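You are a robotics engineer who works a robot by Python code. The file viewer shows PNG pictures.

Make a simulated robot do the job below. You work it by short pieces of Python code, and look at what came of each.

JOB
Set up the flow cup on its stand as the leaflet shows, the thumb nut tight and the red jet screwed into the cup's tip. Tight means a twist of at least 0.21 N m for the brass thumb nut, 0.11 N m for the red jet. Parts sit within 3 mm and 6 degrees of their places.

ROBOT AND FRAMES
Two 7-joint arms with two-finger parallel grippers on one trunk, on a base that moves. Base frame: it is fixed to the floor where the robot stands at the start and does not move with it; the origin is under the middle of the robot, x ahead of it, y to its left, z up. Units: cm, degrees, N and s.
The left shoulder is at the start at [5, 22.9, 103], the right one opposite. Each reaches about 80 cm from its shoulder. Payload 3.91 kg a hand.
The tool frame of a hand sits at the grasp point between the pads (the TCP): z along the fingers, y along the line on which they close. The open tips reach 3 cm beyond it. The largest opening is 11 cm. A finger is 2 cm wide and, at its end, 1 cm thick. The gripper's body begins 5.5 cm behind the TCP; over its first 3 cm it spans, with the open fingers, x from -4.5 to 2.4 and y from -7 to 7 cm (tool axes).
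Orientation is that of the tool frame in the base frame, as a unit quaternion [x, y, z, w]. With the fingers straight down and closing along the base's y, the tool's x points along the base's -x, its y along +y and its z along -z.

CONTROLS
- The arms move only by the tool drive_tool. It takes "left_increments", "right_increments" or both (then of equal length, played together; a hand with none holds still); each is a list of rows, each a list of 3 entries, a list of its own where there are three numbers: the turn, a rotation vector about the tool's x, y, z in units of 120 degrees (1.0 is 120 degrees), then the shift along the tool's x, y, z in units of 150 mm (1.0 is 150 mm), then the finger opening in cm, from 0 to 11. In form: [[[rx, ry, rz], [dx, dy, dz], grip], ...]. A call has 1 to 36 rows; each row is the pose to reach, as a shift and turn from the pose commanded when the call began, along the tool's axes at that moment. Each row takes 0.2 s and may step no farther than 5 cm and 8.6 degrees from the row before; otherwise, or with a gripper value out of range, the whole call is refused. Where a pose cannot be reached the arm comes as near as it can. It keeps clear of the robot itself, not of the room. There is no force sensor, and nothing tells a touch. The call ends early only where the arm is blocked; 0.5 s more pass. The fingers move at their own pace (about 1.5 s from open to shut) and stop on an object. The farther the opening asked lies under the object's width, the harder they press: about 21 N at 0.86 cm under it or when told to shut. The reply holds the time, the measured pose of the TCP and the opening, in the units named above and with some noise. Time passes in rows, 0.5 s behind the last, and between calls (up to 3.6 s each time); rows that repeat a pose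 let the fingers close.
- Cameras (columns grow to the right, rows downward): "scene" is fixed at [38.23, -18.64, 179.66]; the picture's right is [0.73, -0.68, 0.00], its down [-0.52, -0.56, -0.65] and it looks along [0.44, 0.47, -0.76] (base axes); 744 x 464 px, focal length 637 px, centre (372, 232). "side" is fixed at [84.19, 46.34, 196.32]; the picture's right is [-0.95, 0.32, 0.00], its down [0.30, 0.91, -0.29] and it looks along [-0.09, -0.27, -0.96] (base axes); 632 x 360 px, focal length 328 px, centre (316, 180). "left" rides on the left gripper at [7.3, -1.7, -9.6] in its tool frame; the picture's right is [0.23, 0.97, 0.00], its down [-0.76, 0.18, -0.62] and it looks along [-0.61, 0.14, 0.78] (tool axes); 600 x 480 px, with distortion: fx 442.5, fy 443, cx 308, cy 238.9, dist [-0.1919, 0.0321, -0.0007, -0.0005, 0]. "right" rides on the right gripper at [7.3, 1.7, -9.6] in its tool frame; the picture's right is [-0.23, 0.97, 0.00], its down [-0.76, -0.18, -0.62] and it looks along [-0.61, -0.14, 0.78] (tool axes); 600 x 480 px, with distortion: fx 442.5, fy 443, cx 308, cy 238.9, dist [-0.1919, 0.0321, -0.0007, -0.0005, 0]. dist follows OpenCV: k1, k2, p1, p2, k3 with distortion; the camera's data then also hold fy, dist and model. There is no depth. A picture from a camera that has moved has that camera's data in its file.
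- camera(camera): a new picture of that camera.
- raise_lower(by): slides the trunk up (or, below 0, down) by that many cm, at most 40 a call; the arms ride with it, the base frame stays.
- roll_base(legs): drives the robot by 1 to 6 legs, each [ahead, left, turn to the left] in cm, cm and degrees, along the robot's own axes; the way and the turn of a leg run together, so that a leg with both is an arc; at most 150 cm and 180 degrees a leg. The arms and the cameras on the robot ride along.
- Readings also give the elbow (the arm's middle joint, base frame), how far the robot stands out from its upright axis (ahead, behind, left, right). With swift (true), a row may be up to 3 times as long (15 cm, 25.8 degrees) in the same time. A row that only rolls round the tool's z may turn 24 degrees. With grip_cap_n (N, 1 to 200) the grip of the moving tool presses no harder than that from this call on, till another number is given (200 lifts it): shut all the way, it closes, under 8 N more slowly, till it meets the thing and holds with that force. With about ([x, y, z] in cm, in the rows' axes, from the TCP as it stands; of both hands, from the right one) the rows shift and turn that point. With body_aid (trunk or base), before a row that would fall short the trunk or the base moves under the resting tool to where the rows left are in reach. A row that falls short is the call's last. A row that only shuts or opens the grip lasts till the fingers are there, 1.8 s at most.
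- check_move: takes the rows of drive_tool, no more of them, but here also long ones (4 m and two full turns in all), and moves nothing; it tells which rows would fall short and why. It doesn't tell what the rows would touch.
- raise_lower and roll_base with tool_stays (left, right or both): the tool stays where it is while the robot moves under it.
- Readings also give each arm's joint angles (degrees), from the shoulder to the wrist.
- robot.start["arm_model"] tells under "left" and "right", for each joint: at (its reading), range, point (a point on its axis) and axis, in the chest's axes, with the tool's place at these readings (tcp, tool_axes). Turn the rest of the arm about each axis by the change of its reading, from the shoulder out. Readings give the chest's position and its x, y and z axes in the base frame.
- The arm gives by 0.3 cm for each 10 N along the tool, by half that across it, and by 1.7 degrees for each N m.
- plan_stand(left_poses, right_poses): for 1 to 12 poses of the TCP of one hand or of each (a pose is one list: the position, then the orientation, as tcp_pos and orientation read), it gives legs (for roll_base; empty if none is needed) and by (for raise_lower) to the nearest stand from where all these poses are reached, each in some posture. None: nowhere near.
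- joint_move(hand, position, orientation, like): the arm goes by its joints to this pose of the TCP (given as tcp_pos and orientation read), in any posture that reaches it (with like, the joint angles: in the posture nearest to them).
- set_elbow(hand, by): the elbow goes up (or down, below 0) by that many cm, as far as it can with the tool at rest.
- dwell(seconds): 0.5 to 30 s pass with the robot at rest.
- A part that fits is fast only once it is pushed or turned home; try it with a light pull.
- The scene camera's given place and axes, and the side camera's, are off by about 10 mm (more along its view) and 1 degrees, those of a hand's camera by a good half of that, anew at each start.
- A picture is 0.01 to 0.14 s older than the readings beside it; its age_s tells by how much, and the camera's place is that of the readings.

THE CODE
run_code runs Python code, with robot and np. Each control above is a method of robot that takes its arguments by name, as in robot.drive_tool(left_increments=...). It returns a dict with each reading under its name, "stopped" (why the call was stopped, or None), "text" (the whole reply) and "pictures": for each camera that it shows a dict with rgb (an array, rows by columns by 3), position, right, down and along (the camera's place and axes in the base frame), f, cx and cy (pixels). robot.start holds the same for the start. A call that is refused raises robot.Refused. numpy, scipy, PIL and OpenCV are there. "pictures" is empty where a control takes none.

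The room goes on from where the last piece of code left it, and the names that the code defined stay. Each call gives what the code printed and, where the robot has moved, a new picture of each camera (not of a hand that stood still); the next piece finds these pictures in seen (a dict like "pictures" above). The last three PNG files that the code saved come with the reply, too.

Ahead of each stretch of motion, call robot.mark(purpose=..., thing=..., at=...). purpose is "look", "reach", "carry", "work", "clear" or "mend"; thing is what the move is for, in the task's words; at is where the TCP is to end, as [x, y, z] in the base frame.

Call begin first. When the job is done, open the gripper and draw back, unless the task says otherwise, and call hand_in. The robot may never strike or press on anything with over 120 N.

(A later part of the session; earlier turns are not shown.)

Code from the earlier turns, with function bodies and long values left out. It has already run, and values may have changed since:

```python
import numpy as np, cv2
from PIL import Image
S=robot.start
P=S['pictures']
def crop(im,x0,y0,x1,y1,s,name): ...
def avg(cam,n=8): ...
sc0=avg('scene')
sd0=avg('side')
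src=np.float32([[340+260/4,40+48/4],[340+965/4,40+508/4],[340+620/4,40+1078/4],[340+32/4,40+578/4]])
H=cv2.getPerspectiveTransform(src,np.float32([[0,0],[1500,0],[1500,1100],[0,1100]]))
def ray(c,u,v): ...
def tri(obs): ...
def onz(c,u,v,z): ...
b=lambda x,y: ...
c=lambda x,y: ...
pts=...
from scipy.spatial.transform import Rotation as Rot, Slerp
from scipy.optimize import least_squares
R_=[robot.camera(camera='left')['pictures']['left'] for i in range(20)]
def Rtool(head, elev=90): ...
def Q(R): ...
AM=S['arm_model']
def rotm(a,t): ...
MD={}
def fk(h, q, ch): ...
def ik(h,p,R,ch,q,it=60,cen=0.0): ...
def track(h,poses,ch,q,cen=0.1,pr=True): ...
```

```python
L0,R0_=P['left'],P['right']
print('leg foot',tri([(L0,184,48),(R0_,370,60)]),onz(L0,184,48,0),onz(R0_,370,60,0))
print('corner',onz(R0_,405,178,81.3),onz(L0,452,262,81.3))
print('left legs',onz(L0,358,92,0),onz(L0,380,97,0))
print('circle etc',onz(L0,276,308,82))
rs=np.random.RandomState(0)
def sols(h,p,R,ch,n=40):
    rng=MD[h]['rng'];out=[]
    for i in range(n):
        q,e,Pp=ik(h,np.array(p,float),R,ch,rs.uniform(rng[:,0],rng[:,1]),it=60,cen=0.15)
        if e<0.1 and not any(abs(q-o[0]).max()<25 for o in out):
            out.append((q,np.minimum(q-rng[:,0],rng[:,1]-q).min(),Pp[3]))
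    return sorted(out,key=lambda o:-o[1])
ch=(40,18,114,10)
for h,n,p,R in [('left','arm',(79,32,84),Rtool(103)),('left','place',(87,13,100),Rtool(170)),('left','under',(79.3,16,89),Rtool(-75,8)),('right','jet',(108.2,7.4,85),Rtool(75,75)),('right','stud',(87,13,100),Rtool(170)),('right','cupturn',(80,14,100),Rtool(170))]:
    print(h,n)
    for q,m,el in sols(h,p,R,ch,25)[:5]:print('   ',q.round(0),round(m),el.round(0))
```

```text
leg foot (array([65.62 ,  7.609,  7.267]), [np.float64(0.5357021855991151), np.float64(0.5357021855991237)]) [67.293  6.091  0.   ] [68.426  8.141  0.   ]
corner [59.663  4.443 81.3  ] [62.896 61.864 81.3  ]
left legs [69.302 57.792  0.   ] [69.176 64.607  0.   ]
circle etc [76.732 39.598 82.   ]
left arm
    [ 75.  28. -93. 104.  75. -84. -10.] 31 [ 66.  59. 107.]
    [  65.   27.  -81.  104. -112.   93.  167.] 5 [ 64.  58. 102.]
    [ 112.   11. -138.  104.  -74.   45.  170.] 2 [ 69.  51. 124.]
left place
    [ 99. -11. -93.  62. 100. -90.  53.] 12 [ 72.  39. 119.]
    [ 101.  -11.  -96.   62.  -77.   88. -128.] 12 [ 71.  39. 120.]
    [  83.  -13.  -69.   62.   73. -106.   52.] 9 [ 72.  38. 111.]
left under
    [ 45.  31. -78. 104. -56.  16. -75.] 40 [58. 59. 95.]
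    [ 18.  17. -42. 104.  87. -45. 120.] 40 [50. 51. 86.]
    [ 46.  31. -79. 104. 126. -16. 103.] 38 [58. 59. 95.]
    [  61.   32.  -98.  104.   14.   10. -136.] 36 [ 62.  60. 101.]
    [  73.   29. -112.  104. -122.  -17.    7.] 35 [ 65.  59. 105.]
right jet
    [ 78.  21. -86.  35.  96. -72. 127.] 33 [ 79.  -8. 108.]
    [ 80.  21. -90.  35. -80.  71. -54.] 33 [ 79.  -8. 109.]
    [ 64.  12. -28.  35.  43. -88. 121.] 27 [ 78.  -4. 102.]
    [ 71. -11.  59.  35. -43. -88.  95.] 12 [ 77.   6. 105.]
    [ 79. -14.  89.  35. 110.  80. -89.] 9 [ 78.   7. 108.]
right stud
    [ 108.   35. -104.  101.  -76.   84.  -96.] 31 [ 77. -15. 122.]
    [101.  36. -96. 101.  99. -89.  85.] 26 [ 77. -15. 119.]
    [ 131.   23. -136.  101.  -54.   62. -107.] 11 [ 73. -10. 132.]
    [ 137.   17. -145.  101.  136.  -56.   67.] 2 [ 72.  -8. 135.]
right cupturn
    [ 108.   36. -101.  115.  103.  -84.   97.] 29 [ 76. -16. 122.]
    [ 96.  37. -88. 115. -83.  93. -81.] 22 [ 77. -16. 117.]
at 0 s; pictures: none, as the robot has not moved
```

```python
def Rz(d): return rotm([0,0,1],np.radians(d))
def Rx(d): return rotm([1,0,0],np.radians(d))
def Ry(d): return rotm([0,1,0],np.radians(d))
for ch in [(41,15,115,10),(41,18,115,6)]:
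    print(ch)
    track('left',[('pre',(72,36,108),Rtool(150)),('arm',(79.8,30,84.5),Rtool(103)),('up',(83,22,104),Rtool(140)),('place',(89,13,100),Rtool(170)),('up',(84,40,108),Rtool(170)),('cup',(88,52,86),Rtool(170)),('cupup',(84,48,102),Rtool(170)),
      ('hand',(76,28,108),Rtool(-90,0)@Rz(0)),('back',(76,42,108),Rtool(-90,0)),('jethand',(76,14,112),Rtool(-80,8)),('pre',(78,26,92),Rtool(-80,8)),('under',(79.4,16.4,88),Rtool(-80,8))],ch,[75,28,-93,104,75,-84,-10])
    track('right',[('pre',(90,-8,108),Rtool(230)),('nut',(100.8,5.7,84.5),Rtool(255)),('up',(97,5,106),Rtool(255)),('stud',(87,13,101),Rtool(255)),('t',(87,13,101),Rtool(150)),('up',(80,5,112),Rtool(180)),
      ('hand',(76,22,108),Rtool(90,0)),('down',(79,12,112),Rtool(130,70)),('ring',(80,14,100),Rtool(170)),('up',(92,0,108),Rtool(220)),('jet',(108,7.2,84.8),Rtool(70,70)@Rz(180)),('up',(100,0,104),Rtool(70,70)@Rz(180)),('jh',(76,11,116),Rtool(100,70)@Rz(180))],ch,[78,21,-86,60,96,-72,0])
```

```text
(41, 15, 115, 10)
left pre [107.  46. -84. 123. 110. -99.  39.] err 0.00 worst 0.00 elbow [ 60.  63. 122.]
left arm [  82.   29. -102.  105.   79.  -77.   -9.] err 0.00 worst 0.00 elbow [ 67.  56. 111.]
left up [102.  14. -90.  93. 102. -93.  29.] err 0.00 worst 0.00 elbow [ 70.  49. 121.]
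left place [ 98.  -7. -94.  65. 100. -89.  51.] err 0.00 worst 0.00 elbow [ 73.  38. 119.]
left up [109.  39. -94.  96. 106. -96.  37.] err 0.00 worst 0.00 elbow [ 62.  60. 123.]
left cup [ 84.  46. -99.  81.  88. -76.  16.] err 0.00 worst 0.00 elbow [ 61.  63. 112.]
left cupup [ 99.  50. -92.  97.  97. -95.  27.] err 0.00 worst 0.00 elbow [ 59.  64. 118.]
left hand [ 49.  55. -54. 116. 152. -49. 103.] err 0.00 worst 0.00 elbow [ 53.  65. 103.]
left back [ 34.  63. -32. 102. 157. -75. 100.] err 0.00 worst 0.00 elbow [ 47.  67. 104.]
left jethand [ 66.  36. -65. 126.  94. -28. 167.] err 0.00 worst 0.00 elbow [ 63.  59. 105.]
left pre [ 26.  45. -48. 108. 126. -45. 101.] err 0.00 worst 0.00 elbow [50. 61. 95.]
left under [ 27.  29. -55. 100. 113. -39. 104.] err 0.00 worst 0.00 elbow [53. 54. 91.]
right pre [ 105.   61.  -88.  101.  101. -104.    2.] err 0.00 worst 0.00 elbow [ 70. -30. 120.]
right nut [ 80.  28. -95.  65.  86. -78. -28.] err 0.00 worst 0.00 elbow [ 80. -15. 110.]
right up [102.  35. -90.  79.  98. -98. -20.] err 0.00 worst 0.00 elbow [ 78. -18. 120.]
right stud [100.  31. -93. 100.  99. -90.   4.] err 0.00 worst 0.00 elbow [ 79. -16. 120.]
right t [104.  31. -99. 100. 102. -87. 108.] err 0.00 worst 0.00 elbow [ 79. -16. 121.]
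right up [117.  46. -91. 115. 115. -99.  81.] err 0.00 worst 0.00 elbow [ 74. -24. 125.]
right hand [ 66.  53. -79. 132. 126.  -5. 128.] err 0.00 worst 0.00 elbow [ 72. -27. 107.]
right down [109.  41. -85. 108. 124. -89. 131.] err 0.00 worst 0.00 elbow [ 76. -21. 123.]
right ring [102.  31. -96. 114. 100. -87. 102.] err 0.00 worst 0.00 elbow [ 79. -16. 121.]
right up [108.  47. -94.  95. 103. -99.  18.] err 0.00 worst 0.00 elbow [ 75. -24. 122.]
right jet [ 76.  24. -85.  46.  95. -65. -43.] err 0.00 worst 0.00 elbow [ 80. -13. 108.]
right up [ 91.  49. -79.  83.  98. -84. -26.] err 0.00 worst 0.00 elbow [ 75. -25. 116.]
right jh [107.  45. -72. 118. 120. -91. -10.] err 0.00 worst 0.00 elbow [ 75. -23. 123.]
(41, 18, 115, 6)
left pre [107.  46. -83. 126. 111. -98.  46.] err 0.00 worst 0.00 elbow [ 63.  64. 122.]
left arm [  82.   29. -102.  107.   79.  -77.   -3.] err 0.00 worst 0.00 elbow [ 70.  57. 111.]
left up [102.  14. -90.  94. 102. -93.  34.] err 0.00 worst 0.00 elbow [ 73.  50. 121.]
left place [ 98.  -6. -94.  65. 100. -89.  54.] err 0.00 worst 0.00 elbow [ 74.  39. 119.]
left up [110.  41. -94. 100. 106. -96.  43.] err 0.00 worst 0.00 elbow [ 65.  63. 123.]
left cup [  84.   50. -100.   88.   87.  -76.   22.] err 0.00 worst 0.00 elbow [ 62.  66. 112.]
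left cupup [100.  53. -92. 102.  97. -95.  33.] err 0.00 worst 0.00 elbow [ 61.  67. 118.]
left hand [ 48.  58. -54. 121. 151. -42. 104.] err 0.00 worst 0.00 elbow [ 55.  68. 104.]
left back [ 22.  64. -19. 109. 154. -70. 103.] err 0.00 worst 0.00 elbow [ 48.  69. 103.]
left jethand [ 104.   38. -106.  128.  120.    4.  156.] err 0.00 worst 0.00 elbow [ 67.  61. 121.]
left pre [ 29.  49. -55. 112. 130. -35.  98.] err 0.00 worst 0.00 elbow [53. 65. 97.]
left under [ 31.  32. -62. 103. 115. -29. 105.] err 0.00 worst 0.00 elbow [57. 58. 92.]
right pre [ 105.   58.  -88.   97.  100. -103.   -4.] err 0.00 worst 0.00 elbow [ 68. -28. 120.]
right nut [ 80.  25. -95.  61.  87. -78. -32.] err 0.00 worst 0.00 elbow [ 78. -13. 110.]
right up [101.  33. -90.  76.  98. -98. -25.] err 0.00 worst 0.00 elbow [ 76. -16. 120.]
right stud [100.  31. -93.  99.  98. -90.  -1.] err 0.00 worst 0.00 elbow [ 77. -15. 119.]
right t [104.  30. -98.  99. 101. -87. 104.] err 0.00 worst 0.00 elbow [ 77. -15. 121.]
right up [117.  46. -91. 114. 115. -99.  75.] err 0.00 worst 0.00 elbow [ 71. -23. 125.]
right hand [ 59.  53. -71. 130. 131. -13. 121.] err 0.00 worst 0.00 elbow [ 68. -26. 105.]
right down [105.  41. -80. 107. 123. -93. 128.] err 0.00 worst 0.00 elbow [ 74. -20. 122.]
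right ring [100.  32. -93. 114.  98. -88.  98.] err 0.00 worst 0.00 elbow [ 77. -16. 120.]
right up [107.  45. -93.  91. 102. -99.  13.] err 0.00 worst 0.00 elbow [ 73. -22. 122.]
right jet [ 76.  19. -84.  38.  96. -67. -49.] err 0.00 worst 0.00 elbow [ 78. -10. 108.]
right up [ 91.  46. -78.  78.  98. -85. -31.] err 0.00 worst 0.00 elbow [ 73. -23. 116.]
right jh [107.  46. -71. 116. 121. -92. -15.] err 0.00 worst 0.00 elbow [ 72. -23. 122.]
at 0 s; pictures: none, as the robot has not moved
```

```python
VIEWS=[]; LOG=[]
def rd(r):
    LOG.append({k:v for k,v in r.items() if k not in('pictures',)}); return r
def pose(r,h): return np.array(r[h+'_tcp_pos']),Rot.from_quat(r[h+'_orientation']).as_matrix()
def chest(r):
    a=np.array(r['chest axes']);return (*r['chest position'],r['robot x, y, heading'][2])
robot.mark(purpose='reach',thing='ring arm',at=[70,55,129])
r=rd(robot.raise_lower(by=12));print(r['text'])
r=rd(robot.roll_base(legs=[[42.2,11.5,10]]));print(r['text'])
```

```text
time: 2.0
left_tcp_pos: [35.75, 34.9, 128.91]
left_orientation: [0.0, 1.0, 0.0, -0.001]
left_opening: 10.97
left_joint angles: [-6.4, 134.7, 32.7, 88.2, 136.6, -108.0, 22.1]
left_elbow: [9.19, 44.29, 137.11]
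right_tcp_pos: [35.15, -2.99, 133.74]
right_orientation: [0.001, 1.0, 0.0, 0.0]
right_opening: 11.01
right_joint angles: [140.2, 12.0, -88.2, 70.2, -44.4, 115.0, -110.2]
right_elbow: [24.61, -27.35, 138.75]
trunk travel left (down, up): [-37.0, 13.3]
robot x, y, heading: [-0.33, 0.17, -0.0]
stands out: [40.2, 29.5, 51.4, 33.6]
chest position: [-0.04, -0.04, 114.94]
chest axes: [[1.0, 0.0, -0.0002], [0.0, 1.0, 0.0], [0.0002, 0.0, 1.0]]
time: 9.3
left_tcp_pos: [66.66, 53.09, 128.96]
left_orientation: [-0.077, 0.997, -0.001, 0.0]
left_opening: 10.97
left_joint angles: [-6.4, 134.8, 32.7, 88.1, 136.7, -108.0, 22.1]
left_elbow: [39.16, 58.42, 136.95]
right_tcp_pos: [71.99, 15.58, 133.81]
right_orientation: [-0.078, 0.997, 0.0, 0.0]
right_opening: 11.01
right_joint angles: [140.3, 12.0, -88.2, 70.1, -44.4, 115.1, -110.2]
right_elbow: [65.31, -10.1, 138.76]
trunk travel left (down, up): [-37.0, 13.3]
robot x, y, heading: [36.87, 13.13, 9.2]
stands out: [40.2, 29.5, 51.3, 33.6]
chest position: [36.9, 13.08, 115.0]
chest axes: [[0.9879, 0.1553, 0.0], [-0.1553, 0.9879, 0.0], [0.0, 0.0, 1.0]]
stopped in leg 1: the robot was blocked (the scanner: something stands in the base's way); the commanded pose is now the measured one
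at 9 s; pictures: scene, right, left, side
```

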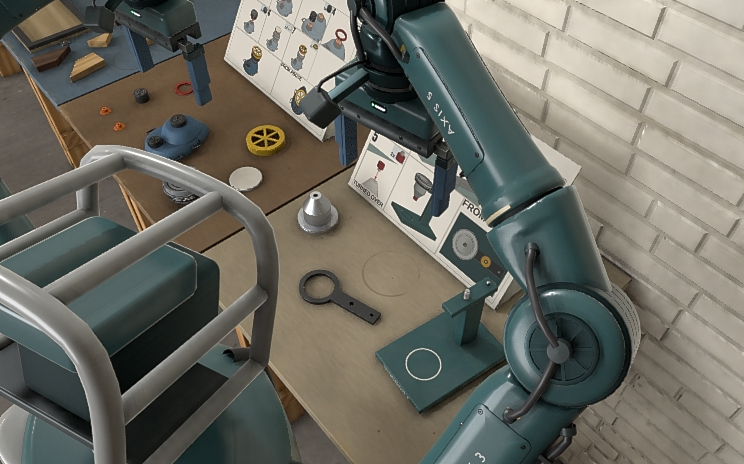

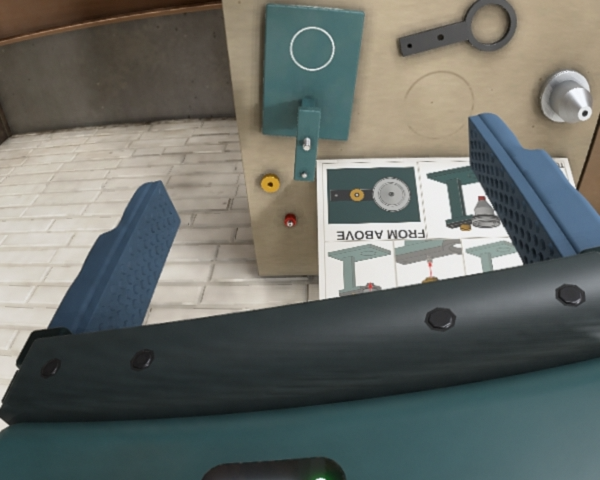

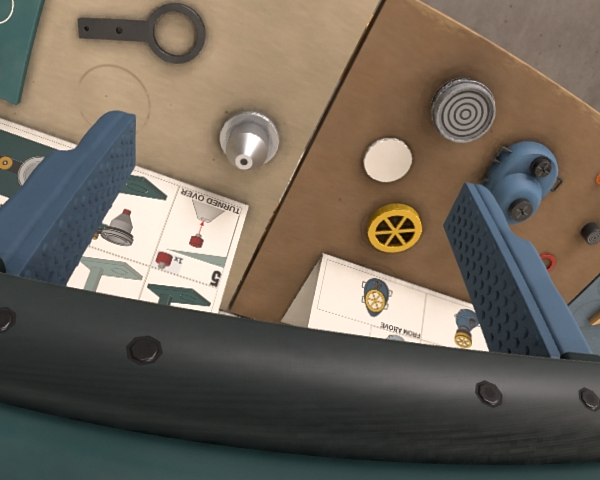

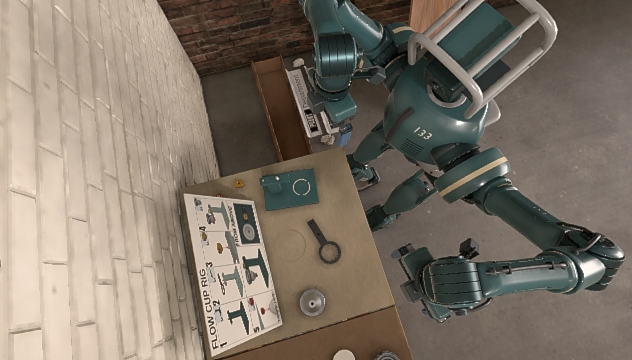

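```python
def snap(h,tag,r=None,n=4):
    q=avg(h,n); r=r or LOG[-1]; q['tag']=tag; q['hand']=h; q['tcp'],q['Rt']=pose(r,h); q['open']=r[h+'_opening']; VIEWS.append(q); return q
for h in('left','right'):
    q=dict(P[h]);q['tag']='start';q['hand']=h;q['tcp'],q['Rt']=pose(S,h);q['open']=S[h+'_opening'];VIEWS.append(q)
    snap(h,'rolled')
ch=chest(LOG[-1]);print(ch)
for h in('left','right'):
    v=VIEWS[0 if h=='left' else 2]
    print(h,v['Rt'].T@(v['position']-v['tcp']),v['Rt'].T@np.column_stack([v['right'],v['down'],v['along']]))
track('left',[('pre',(72,36,107),Rtool(150)),('arm',(79.8,30,84.5),Rtool(103)),('up',(83,22,104),Rtool(140)),('place',(89,13,100),Rtool(170)),('up',(84,40,108),Rtool(170)),('cup',(88,52,86),Rtool(170))],ch,[75,28,-93,104,75,-84,-10])
for z in (115,105):
  c2=(ch[0],ch[1],z,ch[3])
  track('right',[('pre',(90,-6,108),Rtool(235)),('nut',(100.8,5.7,84.5),Rtool(255)),('j1',(108,7.2,84.8),Rtool(70,70)@Rz(180)),('j2',(107.6,7.2,84.6),Rtool(55,60)@Rz(180)),('j3',(107.4,7.2,84.6),Rtool(45,55)@Rz(180))],c2,[78,21,-86,60,96,-72,0])
for h,p,R,like in [('right',(90,-6,108),Rtool(235),[105,55,-88,90,101,-100,0]),('left',(72,36,107),Rtool(150),[105,46,-84,120,110,-99,39])]:
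    q1,e,_=ik(h,np.array(p,float),R,ch,like);q0=np.array(LOG[-1][h+'_joint angles']);print(h,q1.round(0),e)
    for t in np.linspace(0,1,9):
        pp,RR,PP,_=fk(h,q0+(q1-q0)*t,ch);print('  ',pp.round(0),RR[:,2].round(2),PP[3].round(0))
```

```text
(36.9, 13.08, 115.0, 9.2)
left [ 7.259 -1.61  -9.616] [[ 0.228 -0.761 -0.608]
 [ 0.974  0.179  0.141]
 [ 0.001 -0.624  0.781]]
right [ 7.313  1.665 -9.5  ] [[-0.226 -0.761 -0.608]
 [ 0.974 -0.177 -0.14 ]
 [-0.001 -0.624  0.781]]
left pre [ 103.   47.  -84.  116.  105. -100.   32.] err 0.00 worst 0.00 elbow [ 56.  61. 120.]
left arm [ 81.  29. -99.  96.  81. -78. -17.] err 0.00 worst 0.00 elbow [ 63.  54. 110.]
left up [100.  15. -90.  85. 100. -94.  21.] err 0.00 worst 0.00 elbow [ 67.  47. 121.]
left place [ 97.  -7. -94.  54.  98. -90.  42.] err 0.00 worst 0.00 elbow [ 69.  35. 119.]
left up [107.  37. -94.  86. 103. -97.  30.] err 0.00 worst 0.00 elbow [ 60.  57. 123.]
left cup [ 83.  41. -97.  67.  89. -77.   7.] err 0.00 worst 0.00 elbow [ 59.  59. 112.]
right pre [ 104.   49.  -89.   89.   99. -102.   -5.] err 0.00 worst 0.00 elbow [ 70. -27. 120.]
right nut [ 80.  16. -93.  43.  88. -79. -38.] err 0.00 worst 0.00 elbow [ 76. -10. 110.]
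right j1 [ 77.   6. -78.  12.  94. -67. -59.] err 0.92 worst 0.92 elbow [ 76.  -5. 109.]
right j2 [ 72.  19. -76.  38.  89. -55. -34.] err 0.00 worst 0.00 elbow [ 75. -13. 106.]
right j3 [ 69.  25. -76.  51.  81. -47. -15.] err 0.00 worst 0.00 elbow [ 74. -16. 105.]
right pre [ 117.   44.  -92.   79.  107. -111.   -8.] err 0.00 worst 0.00 elbow [ 70. -25. 116.]
right nut [ 91.  18. -97.  49.  95. -86. -36.] err 0.00 worst 0.00 elbow [ 76. -12. 105.]
right j1 [ 87.   5. -83.  10.  99. -77. -58.] err 0.00 worst 0.00 elbow [ 76.  -4. 104.]
right j2 [ 82.  24. -80.  48.  93. -62. -26.] err 0.00 worst 0.00 elbow [ 76. -15. 101.]
right j3 [ 80.  29. -80.  59.  85. -55.  -8.] err 0.00 worst 0.00 elbow [ 75. -18. 101.]
right [ 105.   49.  -89.   89.  100. -102.   -5.] 1.1908515671647793e-06
   [ 72.  16. 134.] [-0.  0. -1.] [ 66. -10. 139.]
   [ 71.  23. 135.] [-0.27  0.51 -0.82] [ 67. -12. 137.]
   [ 72.  27. 141.] [-0.37  0.86 -0.35] [ 69. -14. 135.]
   [ 79.  26. 148.] [-0.15  0.98  0.15] [ 70. -17. 132.]
   [ 90.  22. 149.] [0.31 0.88 0.37] [ 71. -19. 130.]
   [101.  14. 142.] [0.74 0.65 0.18] [ 71. -21. 127.]
   [105.   7. 129.] [ 0.87  0.39 -0.31] [ 71. -23. 125.]
   [100.   0. 116.] [ 0.57  0.18 -0.8 ] [ 71. -25. 123.]
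   [ 90.  -6. 108.] [ 0.  0. -1.] [ 70. -27. 121.]
left [104.  47. -85. 116. 105. -99.  32.] 5.889094359740168e-07
   [ 67.  53. 129.] [ 0. -0. -1.] [ 39.  58. 137.]
   [ 63.  60. 126.] [ 0.07 -0.1  -0.99] [ 34.  61. 133.]
   [ 61.  63. 121.] [ 0.11 -0.22 -0.97] [ 31.  64. 127.]
   [ 61.  63. 115.] [ 0.12 -0.34 -0.93] [ 31.  66. 121.]
   [ 64.  60. 110.] [ 0.08 -0.42 -0.9 ] [ 35.  67. 116.]
   [ 68.  54. 108.] [ 0.02 -0.44 -0.9 ] [ 40.  67. 113.]
   [ 70.  47. 107.] [-0.03 -0.38 -0.92] [ 46.  66. 113.]
   [ 72.  41. 107.] [-0.05 -0.23 -0.97] [ 52.  64. 116.]
   [ 72.  36. 107.] [-0.  0. -1.] [ 56.  61. 121.]
at 9 s; pictures: none, as the robot has not moved
```

```python
CMD={}; GRIP={'left':11.0,'right':11.0}
def jm(h,p,R,like):
    r=rd(robot.joint_move(hand=h,position=list(map(float,p)),orientation=Q(R),like=list(map(float,like))));CMD[h]=(np.array(p,float),R.copy());return r
def rep(r,hs=('left','right')):
    print('t',r['time'],'stopped',r['stopped'])
    for h in hs:
        p,R=pose(r,h);s=''
        if h in CMD: s='| err',p-CMD[h][0],np.degrees(Rot.from_matrix(R@CMD[h][1].T).as_rotvec())
        print(h,p,'open',r[h+'_opening'],r[h+'_joint angles'],'elb',r[h+'_elbow'],*s)
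robot.mark(purpose='reach',thing='brass thumb nut',at=[90,-6,108])
r=jm('right',(90,-6,108),Rtool(235),[105,49,-89,89,100,-102,-5]);rep(r)
robot.mark(purpose='reach',thing='ring arm',at=[72,36,107])
r=jm('left',(72,36,107),Rtool(150),[104,47,-85,116,105,-99,32]);rep(r);print(r['text'])
snap('left','pre');snap('right','pre')
```

```text
t 14.7 stopped None
left [ 66.67  53.09 128.96] open 10.97 [-6.4, 135.0, 32.8, 87.8, 136.7, -108.2, 22.0] elb [38.86, 57.96, 137.21]
right [ 89.92  -5.96 108.08] open 11.01 [103.2, 48.8, -87.0, 88.8, 98.8, -103.1, -4.8] elb [69.62, -27.15, 119.99] | err [-0.08  0.04  0.08] [0.097 0.309 0.026]
t 18.9 stopped None
left [ 72.1   36.01 107.15] open 10.97 [100.9, 47.1, -81.2, 116.3, 104.5, -101.5, 32.3] elb [56.69, 61.29, 119.4] | err [0.1  0.01 0.15] [-0.111  0.03  -0.018]
right [ 89.93  -5.93 108.07] open 11.01 [102.6, 48.8, -86.5, 88.8, 98.4, -103.2, -4.7] elb [69.94, -26.84, 119.73] | err [-0.07  0.07  0.07] [0.102 0.053 0.026]
time: 18.9
left_tcp_pos: [72.1, 36.01, 107.15]
left_orientation: [0.259, 0.966, -0.001, 0.0]
left_opening: 10.97
left_joint angles: [100.9, 47.1, -81.2, 116.3, 104.5, -101.5, 32.3]
left_elbow: [56.69, 61.29, 119.4]
right_tcp_pos: [89.93, -5.93, 108.07]
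right_orientation: [-0.462, 0.887, 0.001, 0.0]
right_opening: 11.01
right_joint angles: [102.6, 48.8, -86.5, 88.8, 98.4, -103.2, -4.7]
right_elbow: [69.94, -26.84, 119.73]
trunk travel left (down, up): [-37.0, 13.3]
robot x, y, heading: [36.87, 13.14, 9.2]
stands out: [55.3, 29.5, 50.5, 51.3]
chest position: [36.96, 13.09, 115.05]
chest axes: [[0.9879, 0.1554, 0.0001], [-0.1554, 0.9879, -0.0001], [-0.0001, 0.0001, 1.0]]
at 19 s; pictures: scene, right, left, side
```

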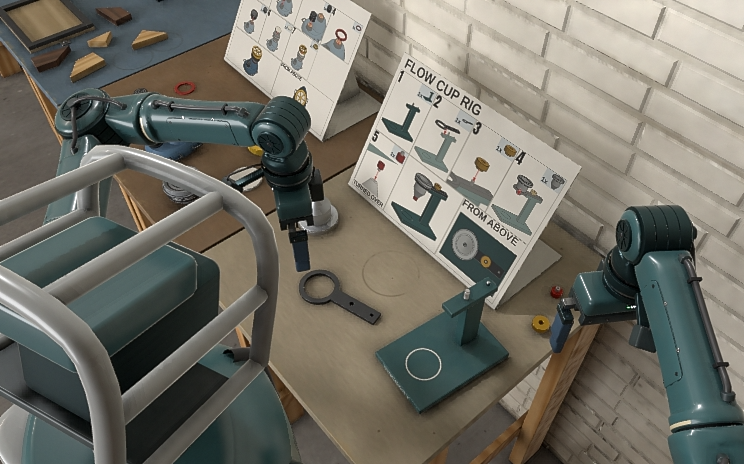

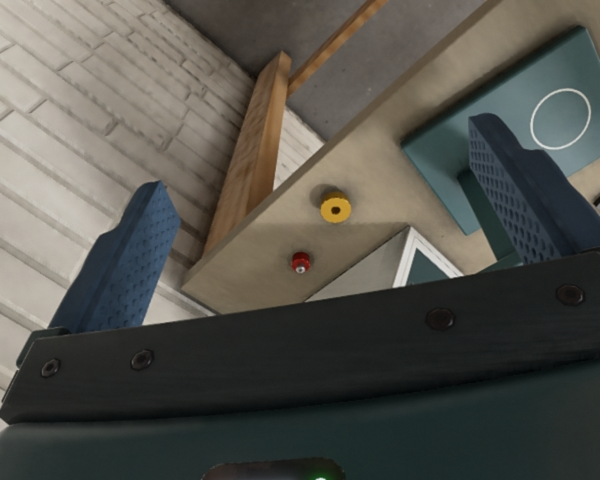

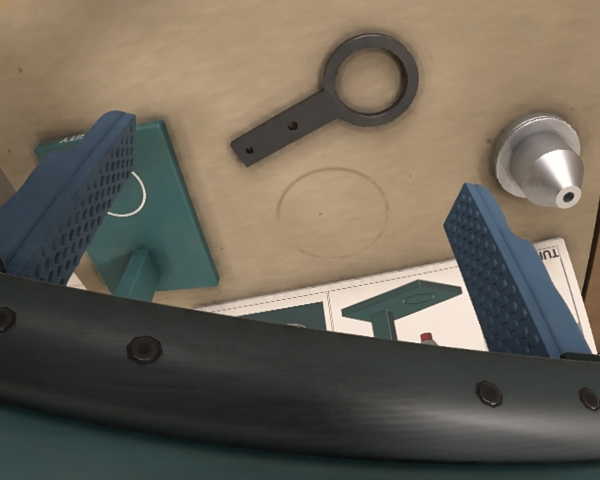

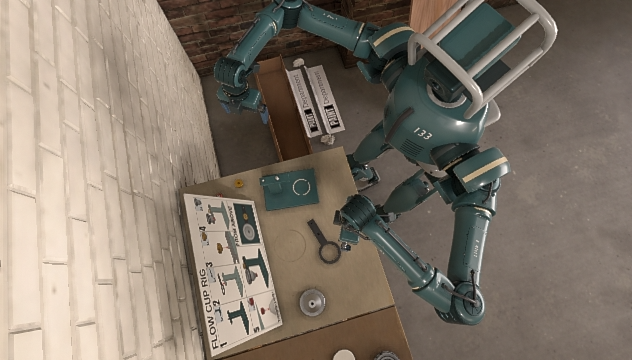

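```python
for v in VIEWS:
    Rc=np.column_stack([v['right'],v['down'],v['along']])
    print(v['hand'],v['tag'],v['Rt'].T@(v['position']-v['tcp']),np.degrees(Rot.from_matrix(v['Rt'].T@Rc).as_rotvec()))
print(LOG[-1].keys())
def up(v,x0,y0,x1,y1,s):
    return cv2.resize(v['rgb'][y0:y1,x0:x1],None,fx=s,fy=s,interpolation=cv2.INTER_CUBIC)
Image.fromarray(up(VIEWS[4],0,0,600,380,2.5)).save('a.png')
Image.fromarray(up(VIEWS[3],230,0,600,300,4)).save('b.png')
Image.fromarray(up(VIEWS[5],270,170,380,290,9)).save('c.png')
```

```text
left start [ 7.259 -1.61  -9.616] [-32.521 -25.888  73.682]
left rolled [ 7.332 -1.673 -9.606] [-32.664 -25.778  73.68 ]
right start [ 7.313  1.665 -9.5  ] [-27.505 -34.521  98.678]
right rolled [ 7.185  1.749 -9.47 ] [-27.46  -34.387  98.835]
left pre [ 7.401 -1.733 -9.481] [-32.422 -25.737  73.67 ]
right pre [ 7.263  1.777 -9.564] [-27.273 -34.47   98.84 ]
dict_keys(['stopped', 'text', 'time', 'left_tcp_pos', 'left_orientation', 'left_opening', 'left_joint angles', 'left_elbow', 'right_tcp_pos', 'right_orientation', 'right_opening', 'right_joint angles', 'right_elbow', 'trunk travel left (down, up)', 'robot x, y, heading', 'stands out', 'chest position', 'chest axes'])
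at 19 s; pictures: a.png, b.png, c.png
```

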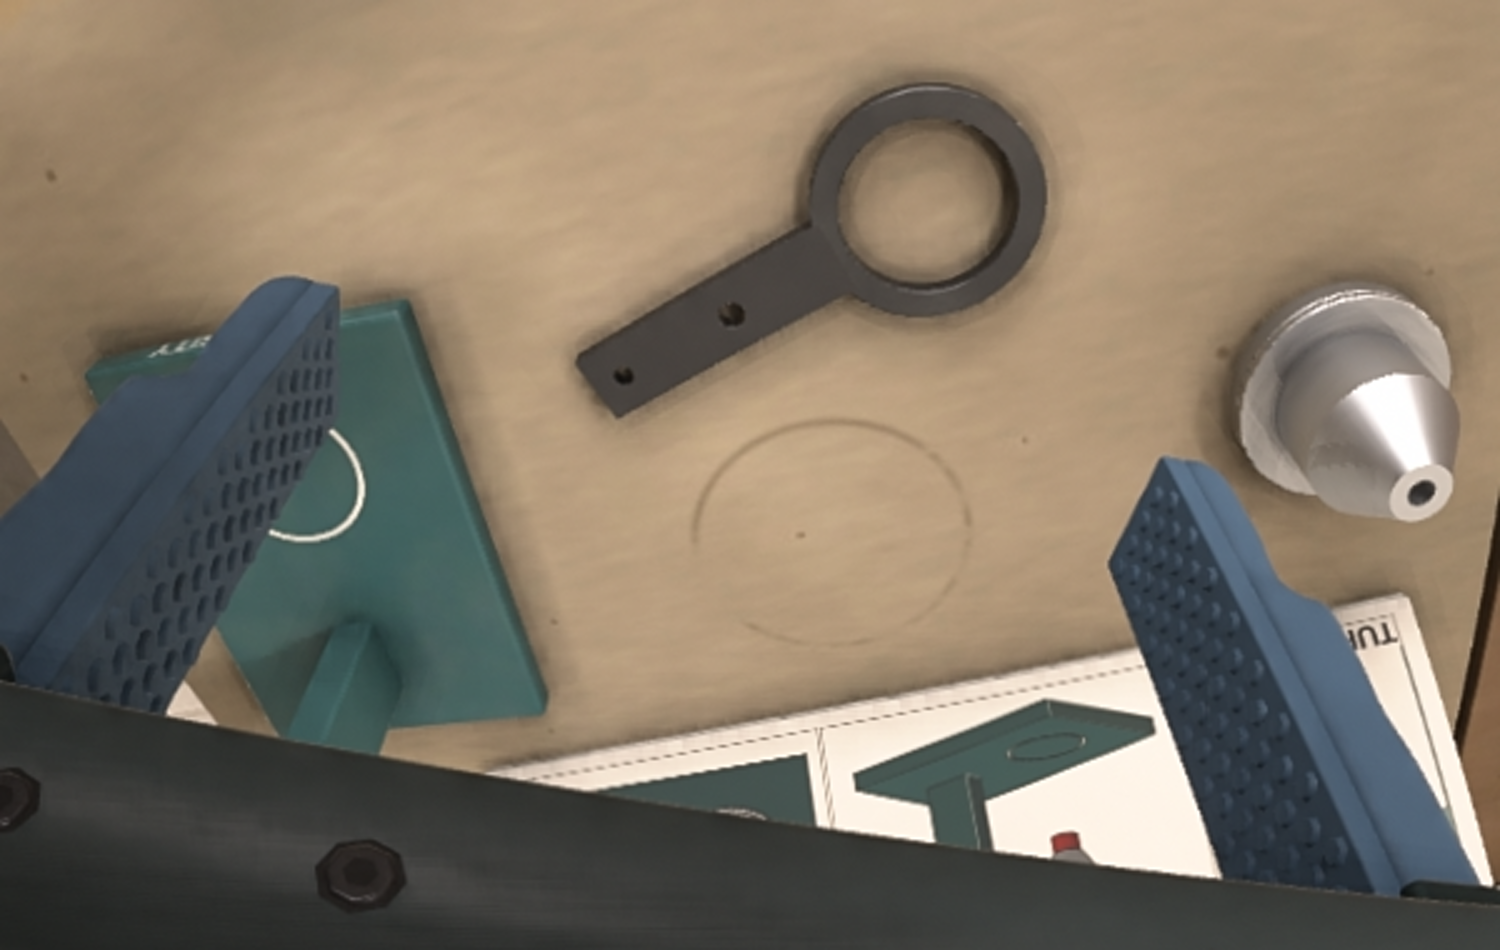

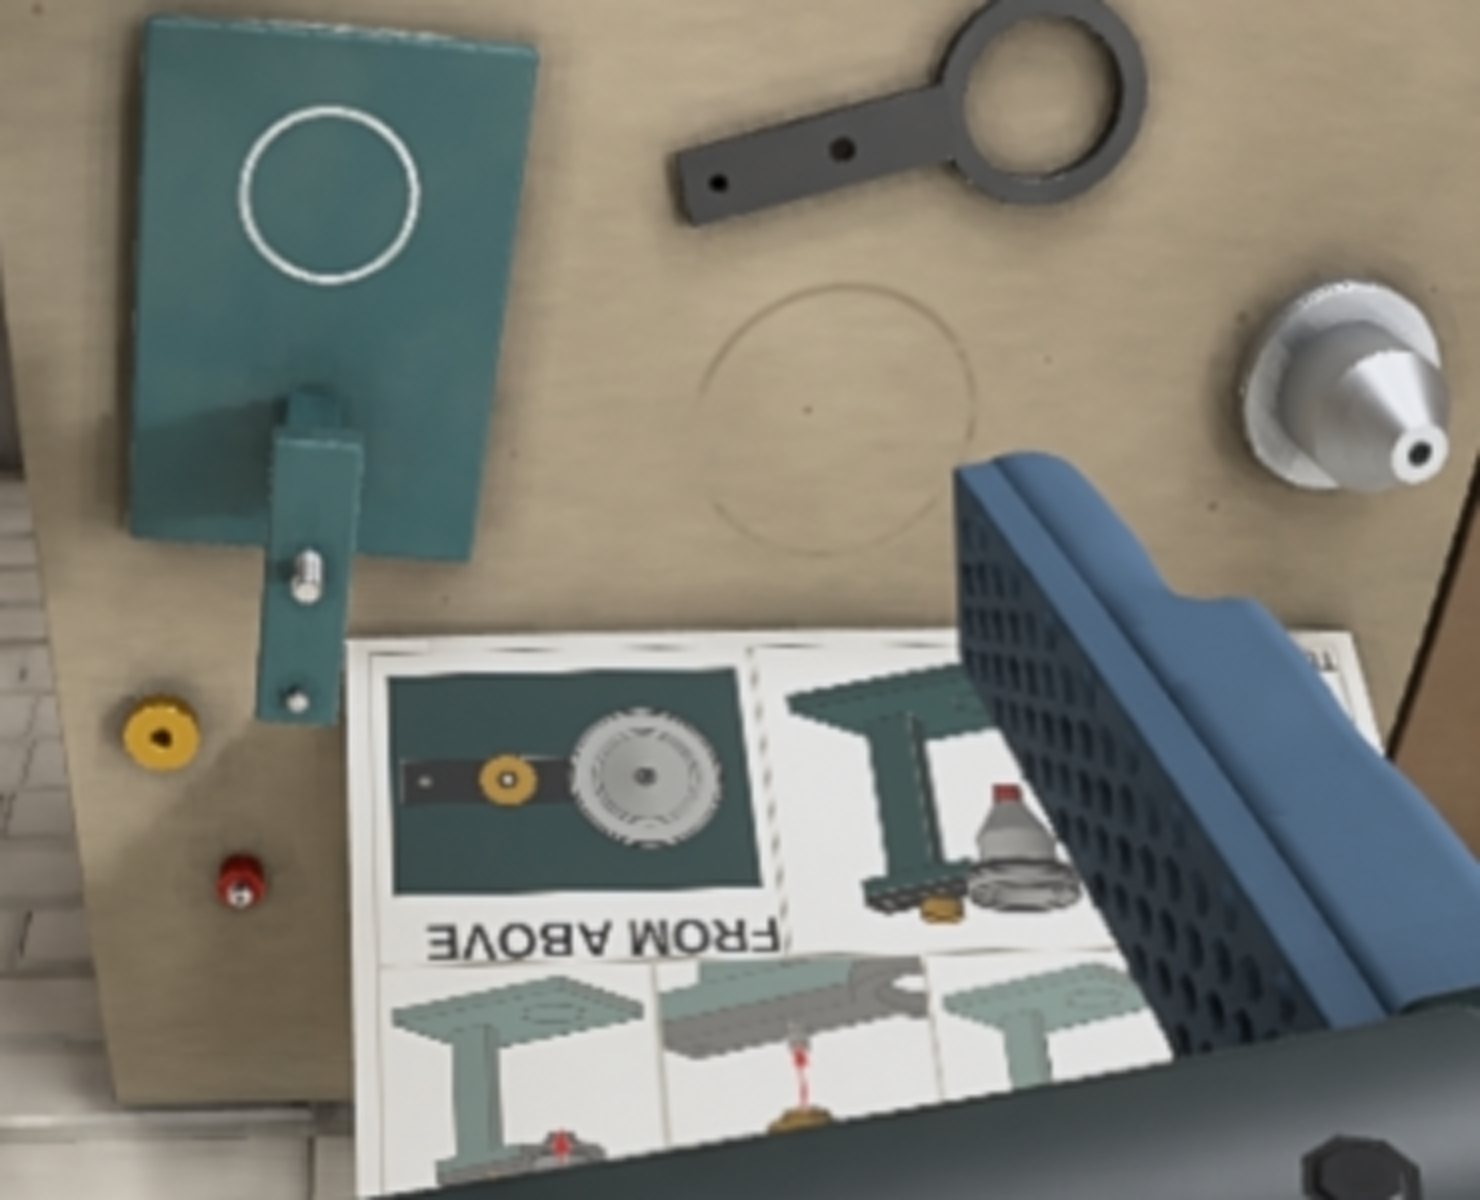

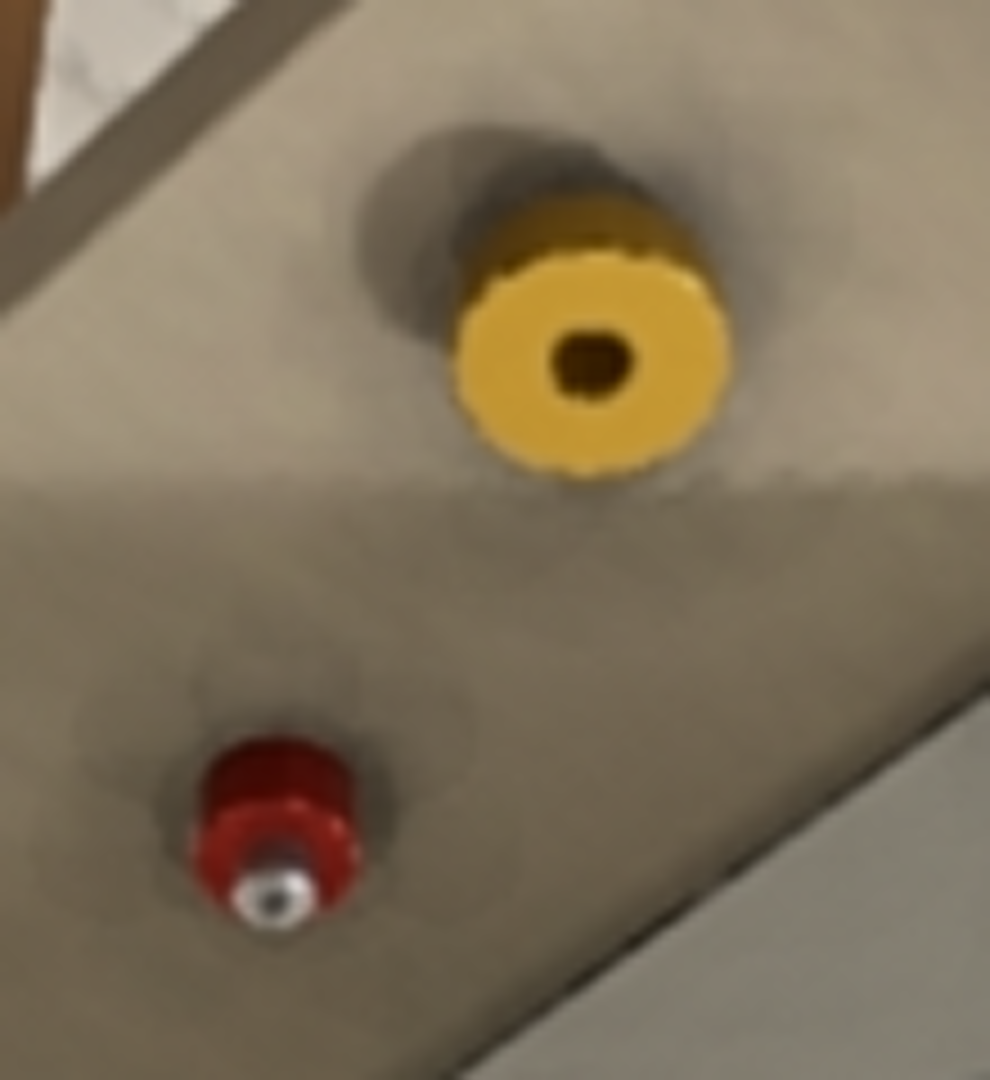

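```python
def orth(M):
    U,_,Vt=np.linalg.svd(M);return U@Vt
def nomHE(h):
    s=-1 if h=='left' else 1; a=np.radians(13.1)*s; t=np.radians(38.62)
    al=np.array([-np.sin(t)*np.cos(a),-np.sin(t)*np.sin(a),np.cos(t)]);ri=np.array([-np.sin(a),np.cos(a),0])
    return np.array([7.3,1.7*s,-9.6]),np.column_stack([ri,np.cross(al,ri),al])
HE={h:nomHE(h) for h in('left','right')}
for h in HE: print(np.degrees(Rot.from_matrix(HE[h][1]).as_rotvec()))
sc0.update(hand='scene',tag='0');sd0.update(hand='side',tag='0')
V={v['hand'][0].upper()+v['tag']:v for v in VIEWS};V['sc']=sc0;V['sd']=sd0
CAL={k:np.zeros(6) for k in('left','right','scene','side')}
def campose(v,cal=None,dv=None):
    cal=CAL[v['hand']] if cal is None else cal; dv=v.get('dv',np.zeros(6)) if dv is None else dv
    if 'R0' not in v: v['R0']=orth(np.column_stack([v['right'],v['down'],v['along']]))
    R=v['R0'];p=np.array(v['position'],float)
    R=R@Rot.from_rotvec(np.radians(dv[3:])).as_matrix();p=p+dv[:3]
    return p+R@cal[:3],R@Rot.from_rotvec(np.radians(cal[3:])).as_matrix()
def toolpose(v):
    p,R=campose(v,np.zeros(6));t,Rh=HE[v['hand']];Rt=R@Rh.T;return p-Rt@t,Rt
def projc(v,Y):
    x=Y[...,0]/Y[...,2];y=Y[...,1]/Y[...,2]
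    if 'dist' in v:
        k1,k2,p1,p2,_=v['dist'];r2=x*x+y*y;k=1+k1*r2+k2*r2*r2
        x,y=x*k+2*p1*x*y+p2*(r2+2*x*x),y*k+p1*(r2+2*y*y)+2*p2*x*y
    return np.stack([v['f']*x+v['cx'],v.get('fy',v['f'])*y+v['cy']],-1)
def proj(v,X,cp=None):
    p,R=cp or campose(v);return projc(v,(np.asarray(X,float)-p)@R)
def cv_(v):
    p,R=campose(v);q=dict(v);q.update(position=p,right=R[:,0],down=R[:,1],along=R[:,2]);return q
def back(v,u,w,z): return onz(cv_(v),u,w,z)
OBS={} # name -> {view:(u,v,sigma)}
def ob(vn,d,x0=0,y0=0,s=1,sig=0.7):
    for k,(x,y) in d.items(): OBS.setdefault(k,{})[vn]=(x0+x/s-0.5,y0+y/s-0.5,sig)
ob('sc',{k:u for k,(u,_) in pts.items() if k in('cuptip','hole1','hole2','ringc','stud','pin','nut','jet','circle','leafBR','leafBL')},sig=1)
ob('sd',{k:u for k,(_,u) in pts.items() if k in('cuptip','hole1','hole2','ringc','stud','pin','nut','circle','leafBR','leafBL')},sig=1)
ob('sc',{'dot':(859,786),'s2':(548,603),'s3':(297,461),'s6':(526,298)},285,180,8)
ob('Lpre',{'dot':(801,535),'s2':(1025,440),'s3':(1223,352),'s4':(554,621),'s5':(51,175),'hole1':(731,314),'hole2':(624,376),'cuptip':(1421,492),'leafBL':(1408,594),'s7':(1430,272)},0,0,2.5)
ob('Rrolled',{'dot':(808,410),'s2':(1047,359),'s3':(1243,318),'s4':(513,454),'s6':(1213,506),'hole1':(843,149),'hole2':(718,182),'cuptip':(1419,453),'circle':(329,195),'stud':(306,589),'pin':(296,702),'nut':(161,737),'jet':(240,894),'leafBR':(347,640),'leafBL':(1350,631),'s7':(1430,260)},230,0,4)
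ob('Rpre',{'nut':(592,364),'jet':(275,899)},270,170,9,0.4)
ob('Rpre',{'circle':(561,119),'leafBR':(410,227)},sig=1.5)
ob('Lrolled',{'hole1':(119,30.5),'hole2':(95,28),'cuptip':(244,162),'ringc':(177,33),'leafBL':(248,205)},sig=1.2)
LM={}; PRI=[]
def BA(pr=True,sv=(0.05,0.05),show=True):
    names=[k for k in OBS if len(OBS[k])>=2]
    for k in names:
        if k not in LM: LM[k]=tri([(cv_(V[n]),o[0],o[1]) for n,o in OBS[k].items()])[0]
    vs=sorted({n for k in names for n in OBS[k]});hv=[n for n in vs if 'dist' in V[n]];cams=list(CAL)
    x0=np.r_[np.concatenate([CAL[k] for k in cams]),np.concatenate([V[n].get('dv',np.zeros(6)) for n in hv]),np.concatenate([LM[k] for k in names])]
    nc=24;nv=6*len(hv);idx={n:[i for i,k in enumerate(names) if n in OBS[k]] for n in vs};O={n:np.array([OBS[names[i]][n] for i in idx[n]]) for n in vs}
    sc=np.r_[[.4,.4,.4,.5,.5,.5]*2,[1,1,1.5,1,1,1]*2]
    def res(x,sep=False):
        C=dict(zip(cams,x[:24].reshape(4,6)));D=dict(zip(hv,x[24:24+nv].reshape(-1,6)));X=x[24+nv:].reshape(-1,3);o={}
        for n in vs:
            cp=campose(V[n],C[V[n]['hand']],D.get(n,np.zeros(6)));o[n]=(proj(V[n],X[idx[n]],cp)-O[n][:,:2])/O[n][:,2:]
        if sep:return o
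        LL=dict(zip(names,X));e=np.concatenate([o[n].ravel() for n in vs]);e=e/(1+(e/2.5)**2)**0.25
        return np.r_[e,x[:24]/sc,x[24:24+nv]/np.tile([sv[0]]*3+[sv[1]]*3,len(hv)),np.concatenate([np.atleast_1d(f(LL,C)) for f in PRI]) if PRI else []]
    s=least_squares(res,x0,method='lm',max_nfev=15*len(x0));x=s.x;sd=np.sqrt(np.diag(np.linalg.pinv(s.jac.T@s.jac)))
    for i,k in enumerate(cams): CAL[k]=x[6*i:6*i+6]
    for i,n in enumerate(hv): V[n]['dv']=x[24+6*i:30+6*i]
    for i,k in enumerate(names): LM[k]=x[24+nv+3*i:27+nv+3*i]
    if pr:
        for i,k in enumerate(cams): print(k,CAL[k],'+-',sd[6*i:6*i+6])
        o=res(x,True)
        for n in vs:
            e=np.linalg.norm(o[n],axis=1);print(n,len(e),'rms %.2f'%np.sqrt((e**2).mean()/2),[names[idx[n][j]] for j in np.where(e>3.5)[0]],V[n].get('dv',''))
        if show:
          for i,k in enumerate(names):
            if k[0]!='_':print(k,LM[k],'+-',sd[24+nv+3*i:27+nv+3*i],len(OBS[k]))
TB=['dot','s2','s3','s4','s6','s7']
PRI.append(lambda L,C:(lambda z:(z-z.mean())/0.02)(np.array([L[k][2] for k in L if k in TB or k.startswith('_t')])))
BA()
```

```text
[-32.56  -25.853  73.784]
[-27.461 -34.585  98.704]
left [ 0.314  0.066  0.267  0.032 -0.179 -0.12 ] +- [0.231 0.303 0.27  0.3   0.275 0.223]
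right [-0.124  0.039 -0.383  0.138 -0.356 -0.142] +- [0.28  0.29  0.302 0.25  0.267 0.234]
scene [-0.     0.231  1.418  0.137 -0.672 -0.005] +- [0.659 0.672 0.519 0.324 0.326 0.309]
side [-0.305  0.06   0.738 -0.308 -0.055 -0.483] +- [0.818 0.841 0.771 0.437 0.42  0.429]
Lpre 9 rms 0.35 [] [ 0.009  0.005 -0.01  -0.002  0.001  0.007]
Lrolled 5 rms 2.04 ['hole2'] [-0.003 -0.004  0.007  0.003 -0.003 -0.008]
Rpre 4 rms 0.23 [] [-0.002  0.005 -0.003  0.001  0.003  0.003]
Rrolled 16 rms 1.57 ['s7'] [-0.006 -0.007  0.008  0.    -0.007 -0.004]
sc 15 rms 0.24 [] 
sd 10 rms 0.27 [] 
cuptip [88.083 53.099 88.525] +- [0.305 0.248 0.415] 5
hole1 [79.14  32.649 82.387] +- [0.229 0.176 0.432] 5
hole2 [80.239 28.42  82.275] +- [0.223 0.178 0.43 ] 5
ringc [77.409 39.828 81.871] +- [0.274 0.221 0.507] 3
stud [86.862 13.967 98.342] +- [0.256 0.187 0.497] 3
pin [91.32  13.294 96.946] +- [0.273 0.191 0.496] 3
nut [100.747   6.899  82.681] +- [0.191 0.213 0.444] 4
jet [108.695   9.319  82.904] +- [0.229 0.236 0.461] 3
circle [79.852 15.143 82.594] +- [0.192 0.204 0.393] 4
leafBR [97.546 14.587 81.597] +- [0.212 0.219 0.45 ] 4
leafBL [98.937 56.396 81.801] +- [0.373 0.29  0.483] 5
dot [88.986 32.24  81.453] +- [0.254 0.186 0.424] 3
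s2 [87.222 41.291 81.453] +- [0.247 0.198 0.425] 3
s3 [85.582 48.872 81.453] +- [0.246 0.22  0.425] 3
s6 [93.367 49.113 81.453] +- [0.287 0.253 0.425] 2
s4 [90.23  21.259 81.453] +- [0.269 0.202 0.425] 2
s7 [84.165 56.727 81.454] +- [0.251 0.257 0.425] 2
at 19 s; pictures: none, as the robot has not moved
```

```python
from scipy.interpolate import CubicSpline
from scipy.spatial.transform import RotationSpline
def samples(h,wps,step=3.8,ang=7.0,n=None,ease=True):
    p0,R0=CMD[h];Ps=[p0]+[np.array(w[0],float) for w in wps];Rs=[R0]+[w[1] for w in wps]
    # dense polyline, corners rounded by smoothing
    dP=[p0];dR=[R0]
    for i in range(len(wps)):
        rv=Rot.from_matrix(Rs[i].T@Rs[i+1]).as_rotvec();L=max(np.linalg.norm(Ps[i+1]-Ps[i])/step,np.degrees(np.linalg.norm(rv))/ang,1e-3);m=max(2,int(L*20))
        for t in np.linspace(0,1,m+1)[1:]: dP.append(Ps[i]+(Ps[i+1]-Ps[i])*t);dR.append(Rs[i]@Rot.from_rotvec(rv*t).as_matrix())
    dP=np.array(dP);dR=np.array(dR);N=len(dP)
    if len(wps)>1:
        sP=dP.copy();sR=dR.copy()
        for i in range(N):
            w=min(14,i//2,(N-1-i)//2);sP[i]=dP[i-w:i+w+1].mean(0);sR[i]=orth(dR[i-w:i+w+1].mean(0))
        dP,dR=sP,sR
    L=(N-1)/20
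    if n is None: n=max(1,int(np.ceil(L+(1.5 if ease and L>1 else 0))))
    v=np.ones(n)
    if ease and n>=3: v[0]=.5;v[-1]=.35;v[-2]=min(v[-2],.75)
    s=np.cumsum(v)/v.sum()*(N-1);out=[]
    for x in s:
        i=min(int(x),N-2);f=x-i;out.append((dP[i]*(1-f)+dP[i+1]*f,orth(dR[i]*(1-f)+dR[i+1]*f)))
    out[-1]=(Ps[-1],Rs[-1]);return out
def rows(h,ps,g):
    p0,R0=CMD[h];g=[g]*len(ps) if np.isscalar(g) else g
    return [[(np.degrees(Rot.from_matrix(R0.T@R).as_rotvec())/120).tolist(),(R0.T@(p-p0)/15).tolist(),float(gg)] for (p,R),gg in zip(ps,g)]
def drive(d,**kw):
    # d: hand -> (poses, grip)
    a={h+'_increments':rows(h,ps,GRIP[h] if g is None else g) for h,(ps,g) in d.items()}
    r=rd(robot.drive_tool(**a,**kw))
    for h,(ps,g) in d.items():
        CMD[h]=(np.array(ps[-1][0]),ps[-1][1].copy());GRIP[h]=a[h+'_increments'][-1][2]
    if r['stopped']: print('STOPPED',r['text'])
    return r
def chk(h,ps,g=None): return robot.check_move(**{h+'_increments':rows(h,ps,GRIP[h] if g is None else g)})['text']
def go(h,wps,g=None,step=3.8,ang=7.0,n=None,**kw): return drive({h:(samples(h,wps,step,ang,n),g)},**kw)
def shot(h,tag,n=4):
    q=snap(h,tag,n=n);q['cmd']=CMD[h];V[h[0].upper()+tag]=q;p,R=toolpose(q);print(h,tag,'cam-derived tcp',p,'-cmd',p-CMD[h][0],np.degrees(Rot.from_matrix(R@CMD[h][1].T).as_rotvec()));return q
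for n,h in(('Lpre','left'),('Rpre','right')):
    p,R=toolpose(V[n]);print(n,p-CMD[h][0],np.degrees(Rot.from_matrix(R@CMD[h][1].T).as_rotvec()))
print(chk('left',samples('left',[((77,32,98),Rtool(122)),((79.7,30.5,89.5),Rtool(104))]),5))
robot.mark(purpose='reach',thing='ring arm',at=[79.7,30.5,84.6])
r=go('left',[((77,32,98),Rtool(122))],7.5);rep(r,['left']);shot('left','a1')
r=go('left',[((79.7,30.5,89.5),Rtool(104))],5.0);rep(r,['left']);shot('left','a2');print(r['pictures'].keys())
Image.fromarray(up(V['La1'],0,0,600,380,2.5)).save('a.png');Image.fromarray(up(V['La2'],0,0,600,380,2.5)).save('b.png')
```

```text
Lpre [-0.016  0.054  0.001] [-0.1    0.189  0.109]
Rpre [-0.125  0.114  0.005] [-0.048  0.179 -0.082]
every row is in reach
t 20.6 stopped None
left [76.87 32.02 97.75] open 7.5 [90.4, 37.3, -87.5, 108.5, 91.0, -92.4, 4.3] elb [60.98, 57.66, 115.54] | err [-0.13  0.02 -0.25] [-0.066 -0.356  0.002]
left a1 cam-derived tcp [76.967 31.875 97.697] -cmd [-0.033 -0.125 -0.303] [ 0.059 -0.134  0.052]
t 22.1 stopped None
left [79.68 30.44 89.57] open 5.0 [84.6, 31.7, -94.0, 99.6, 84.6, -84.3, -16.7] elb [63.0, 55.35, 111.88] | err [-0.02 -0.06  0.07] [-0.039  0.322 -0.192]
left a2 cam-derived tcp [79.646 30.35  89.627] -cmd [-0.054 -0.15   0.127] [ 0.116  0.324 -0.134]
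dict_keys([])
at 22 s; pictures: scene, left, side, a.png, b.png
```

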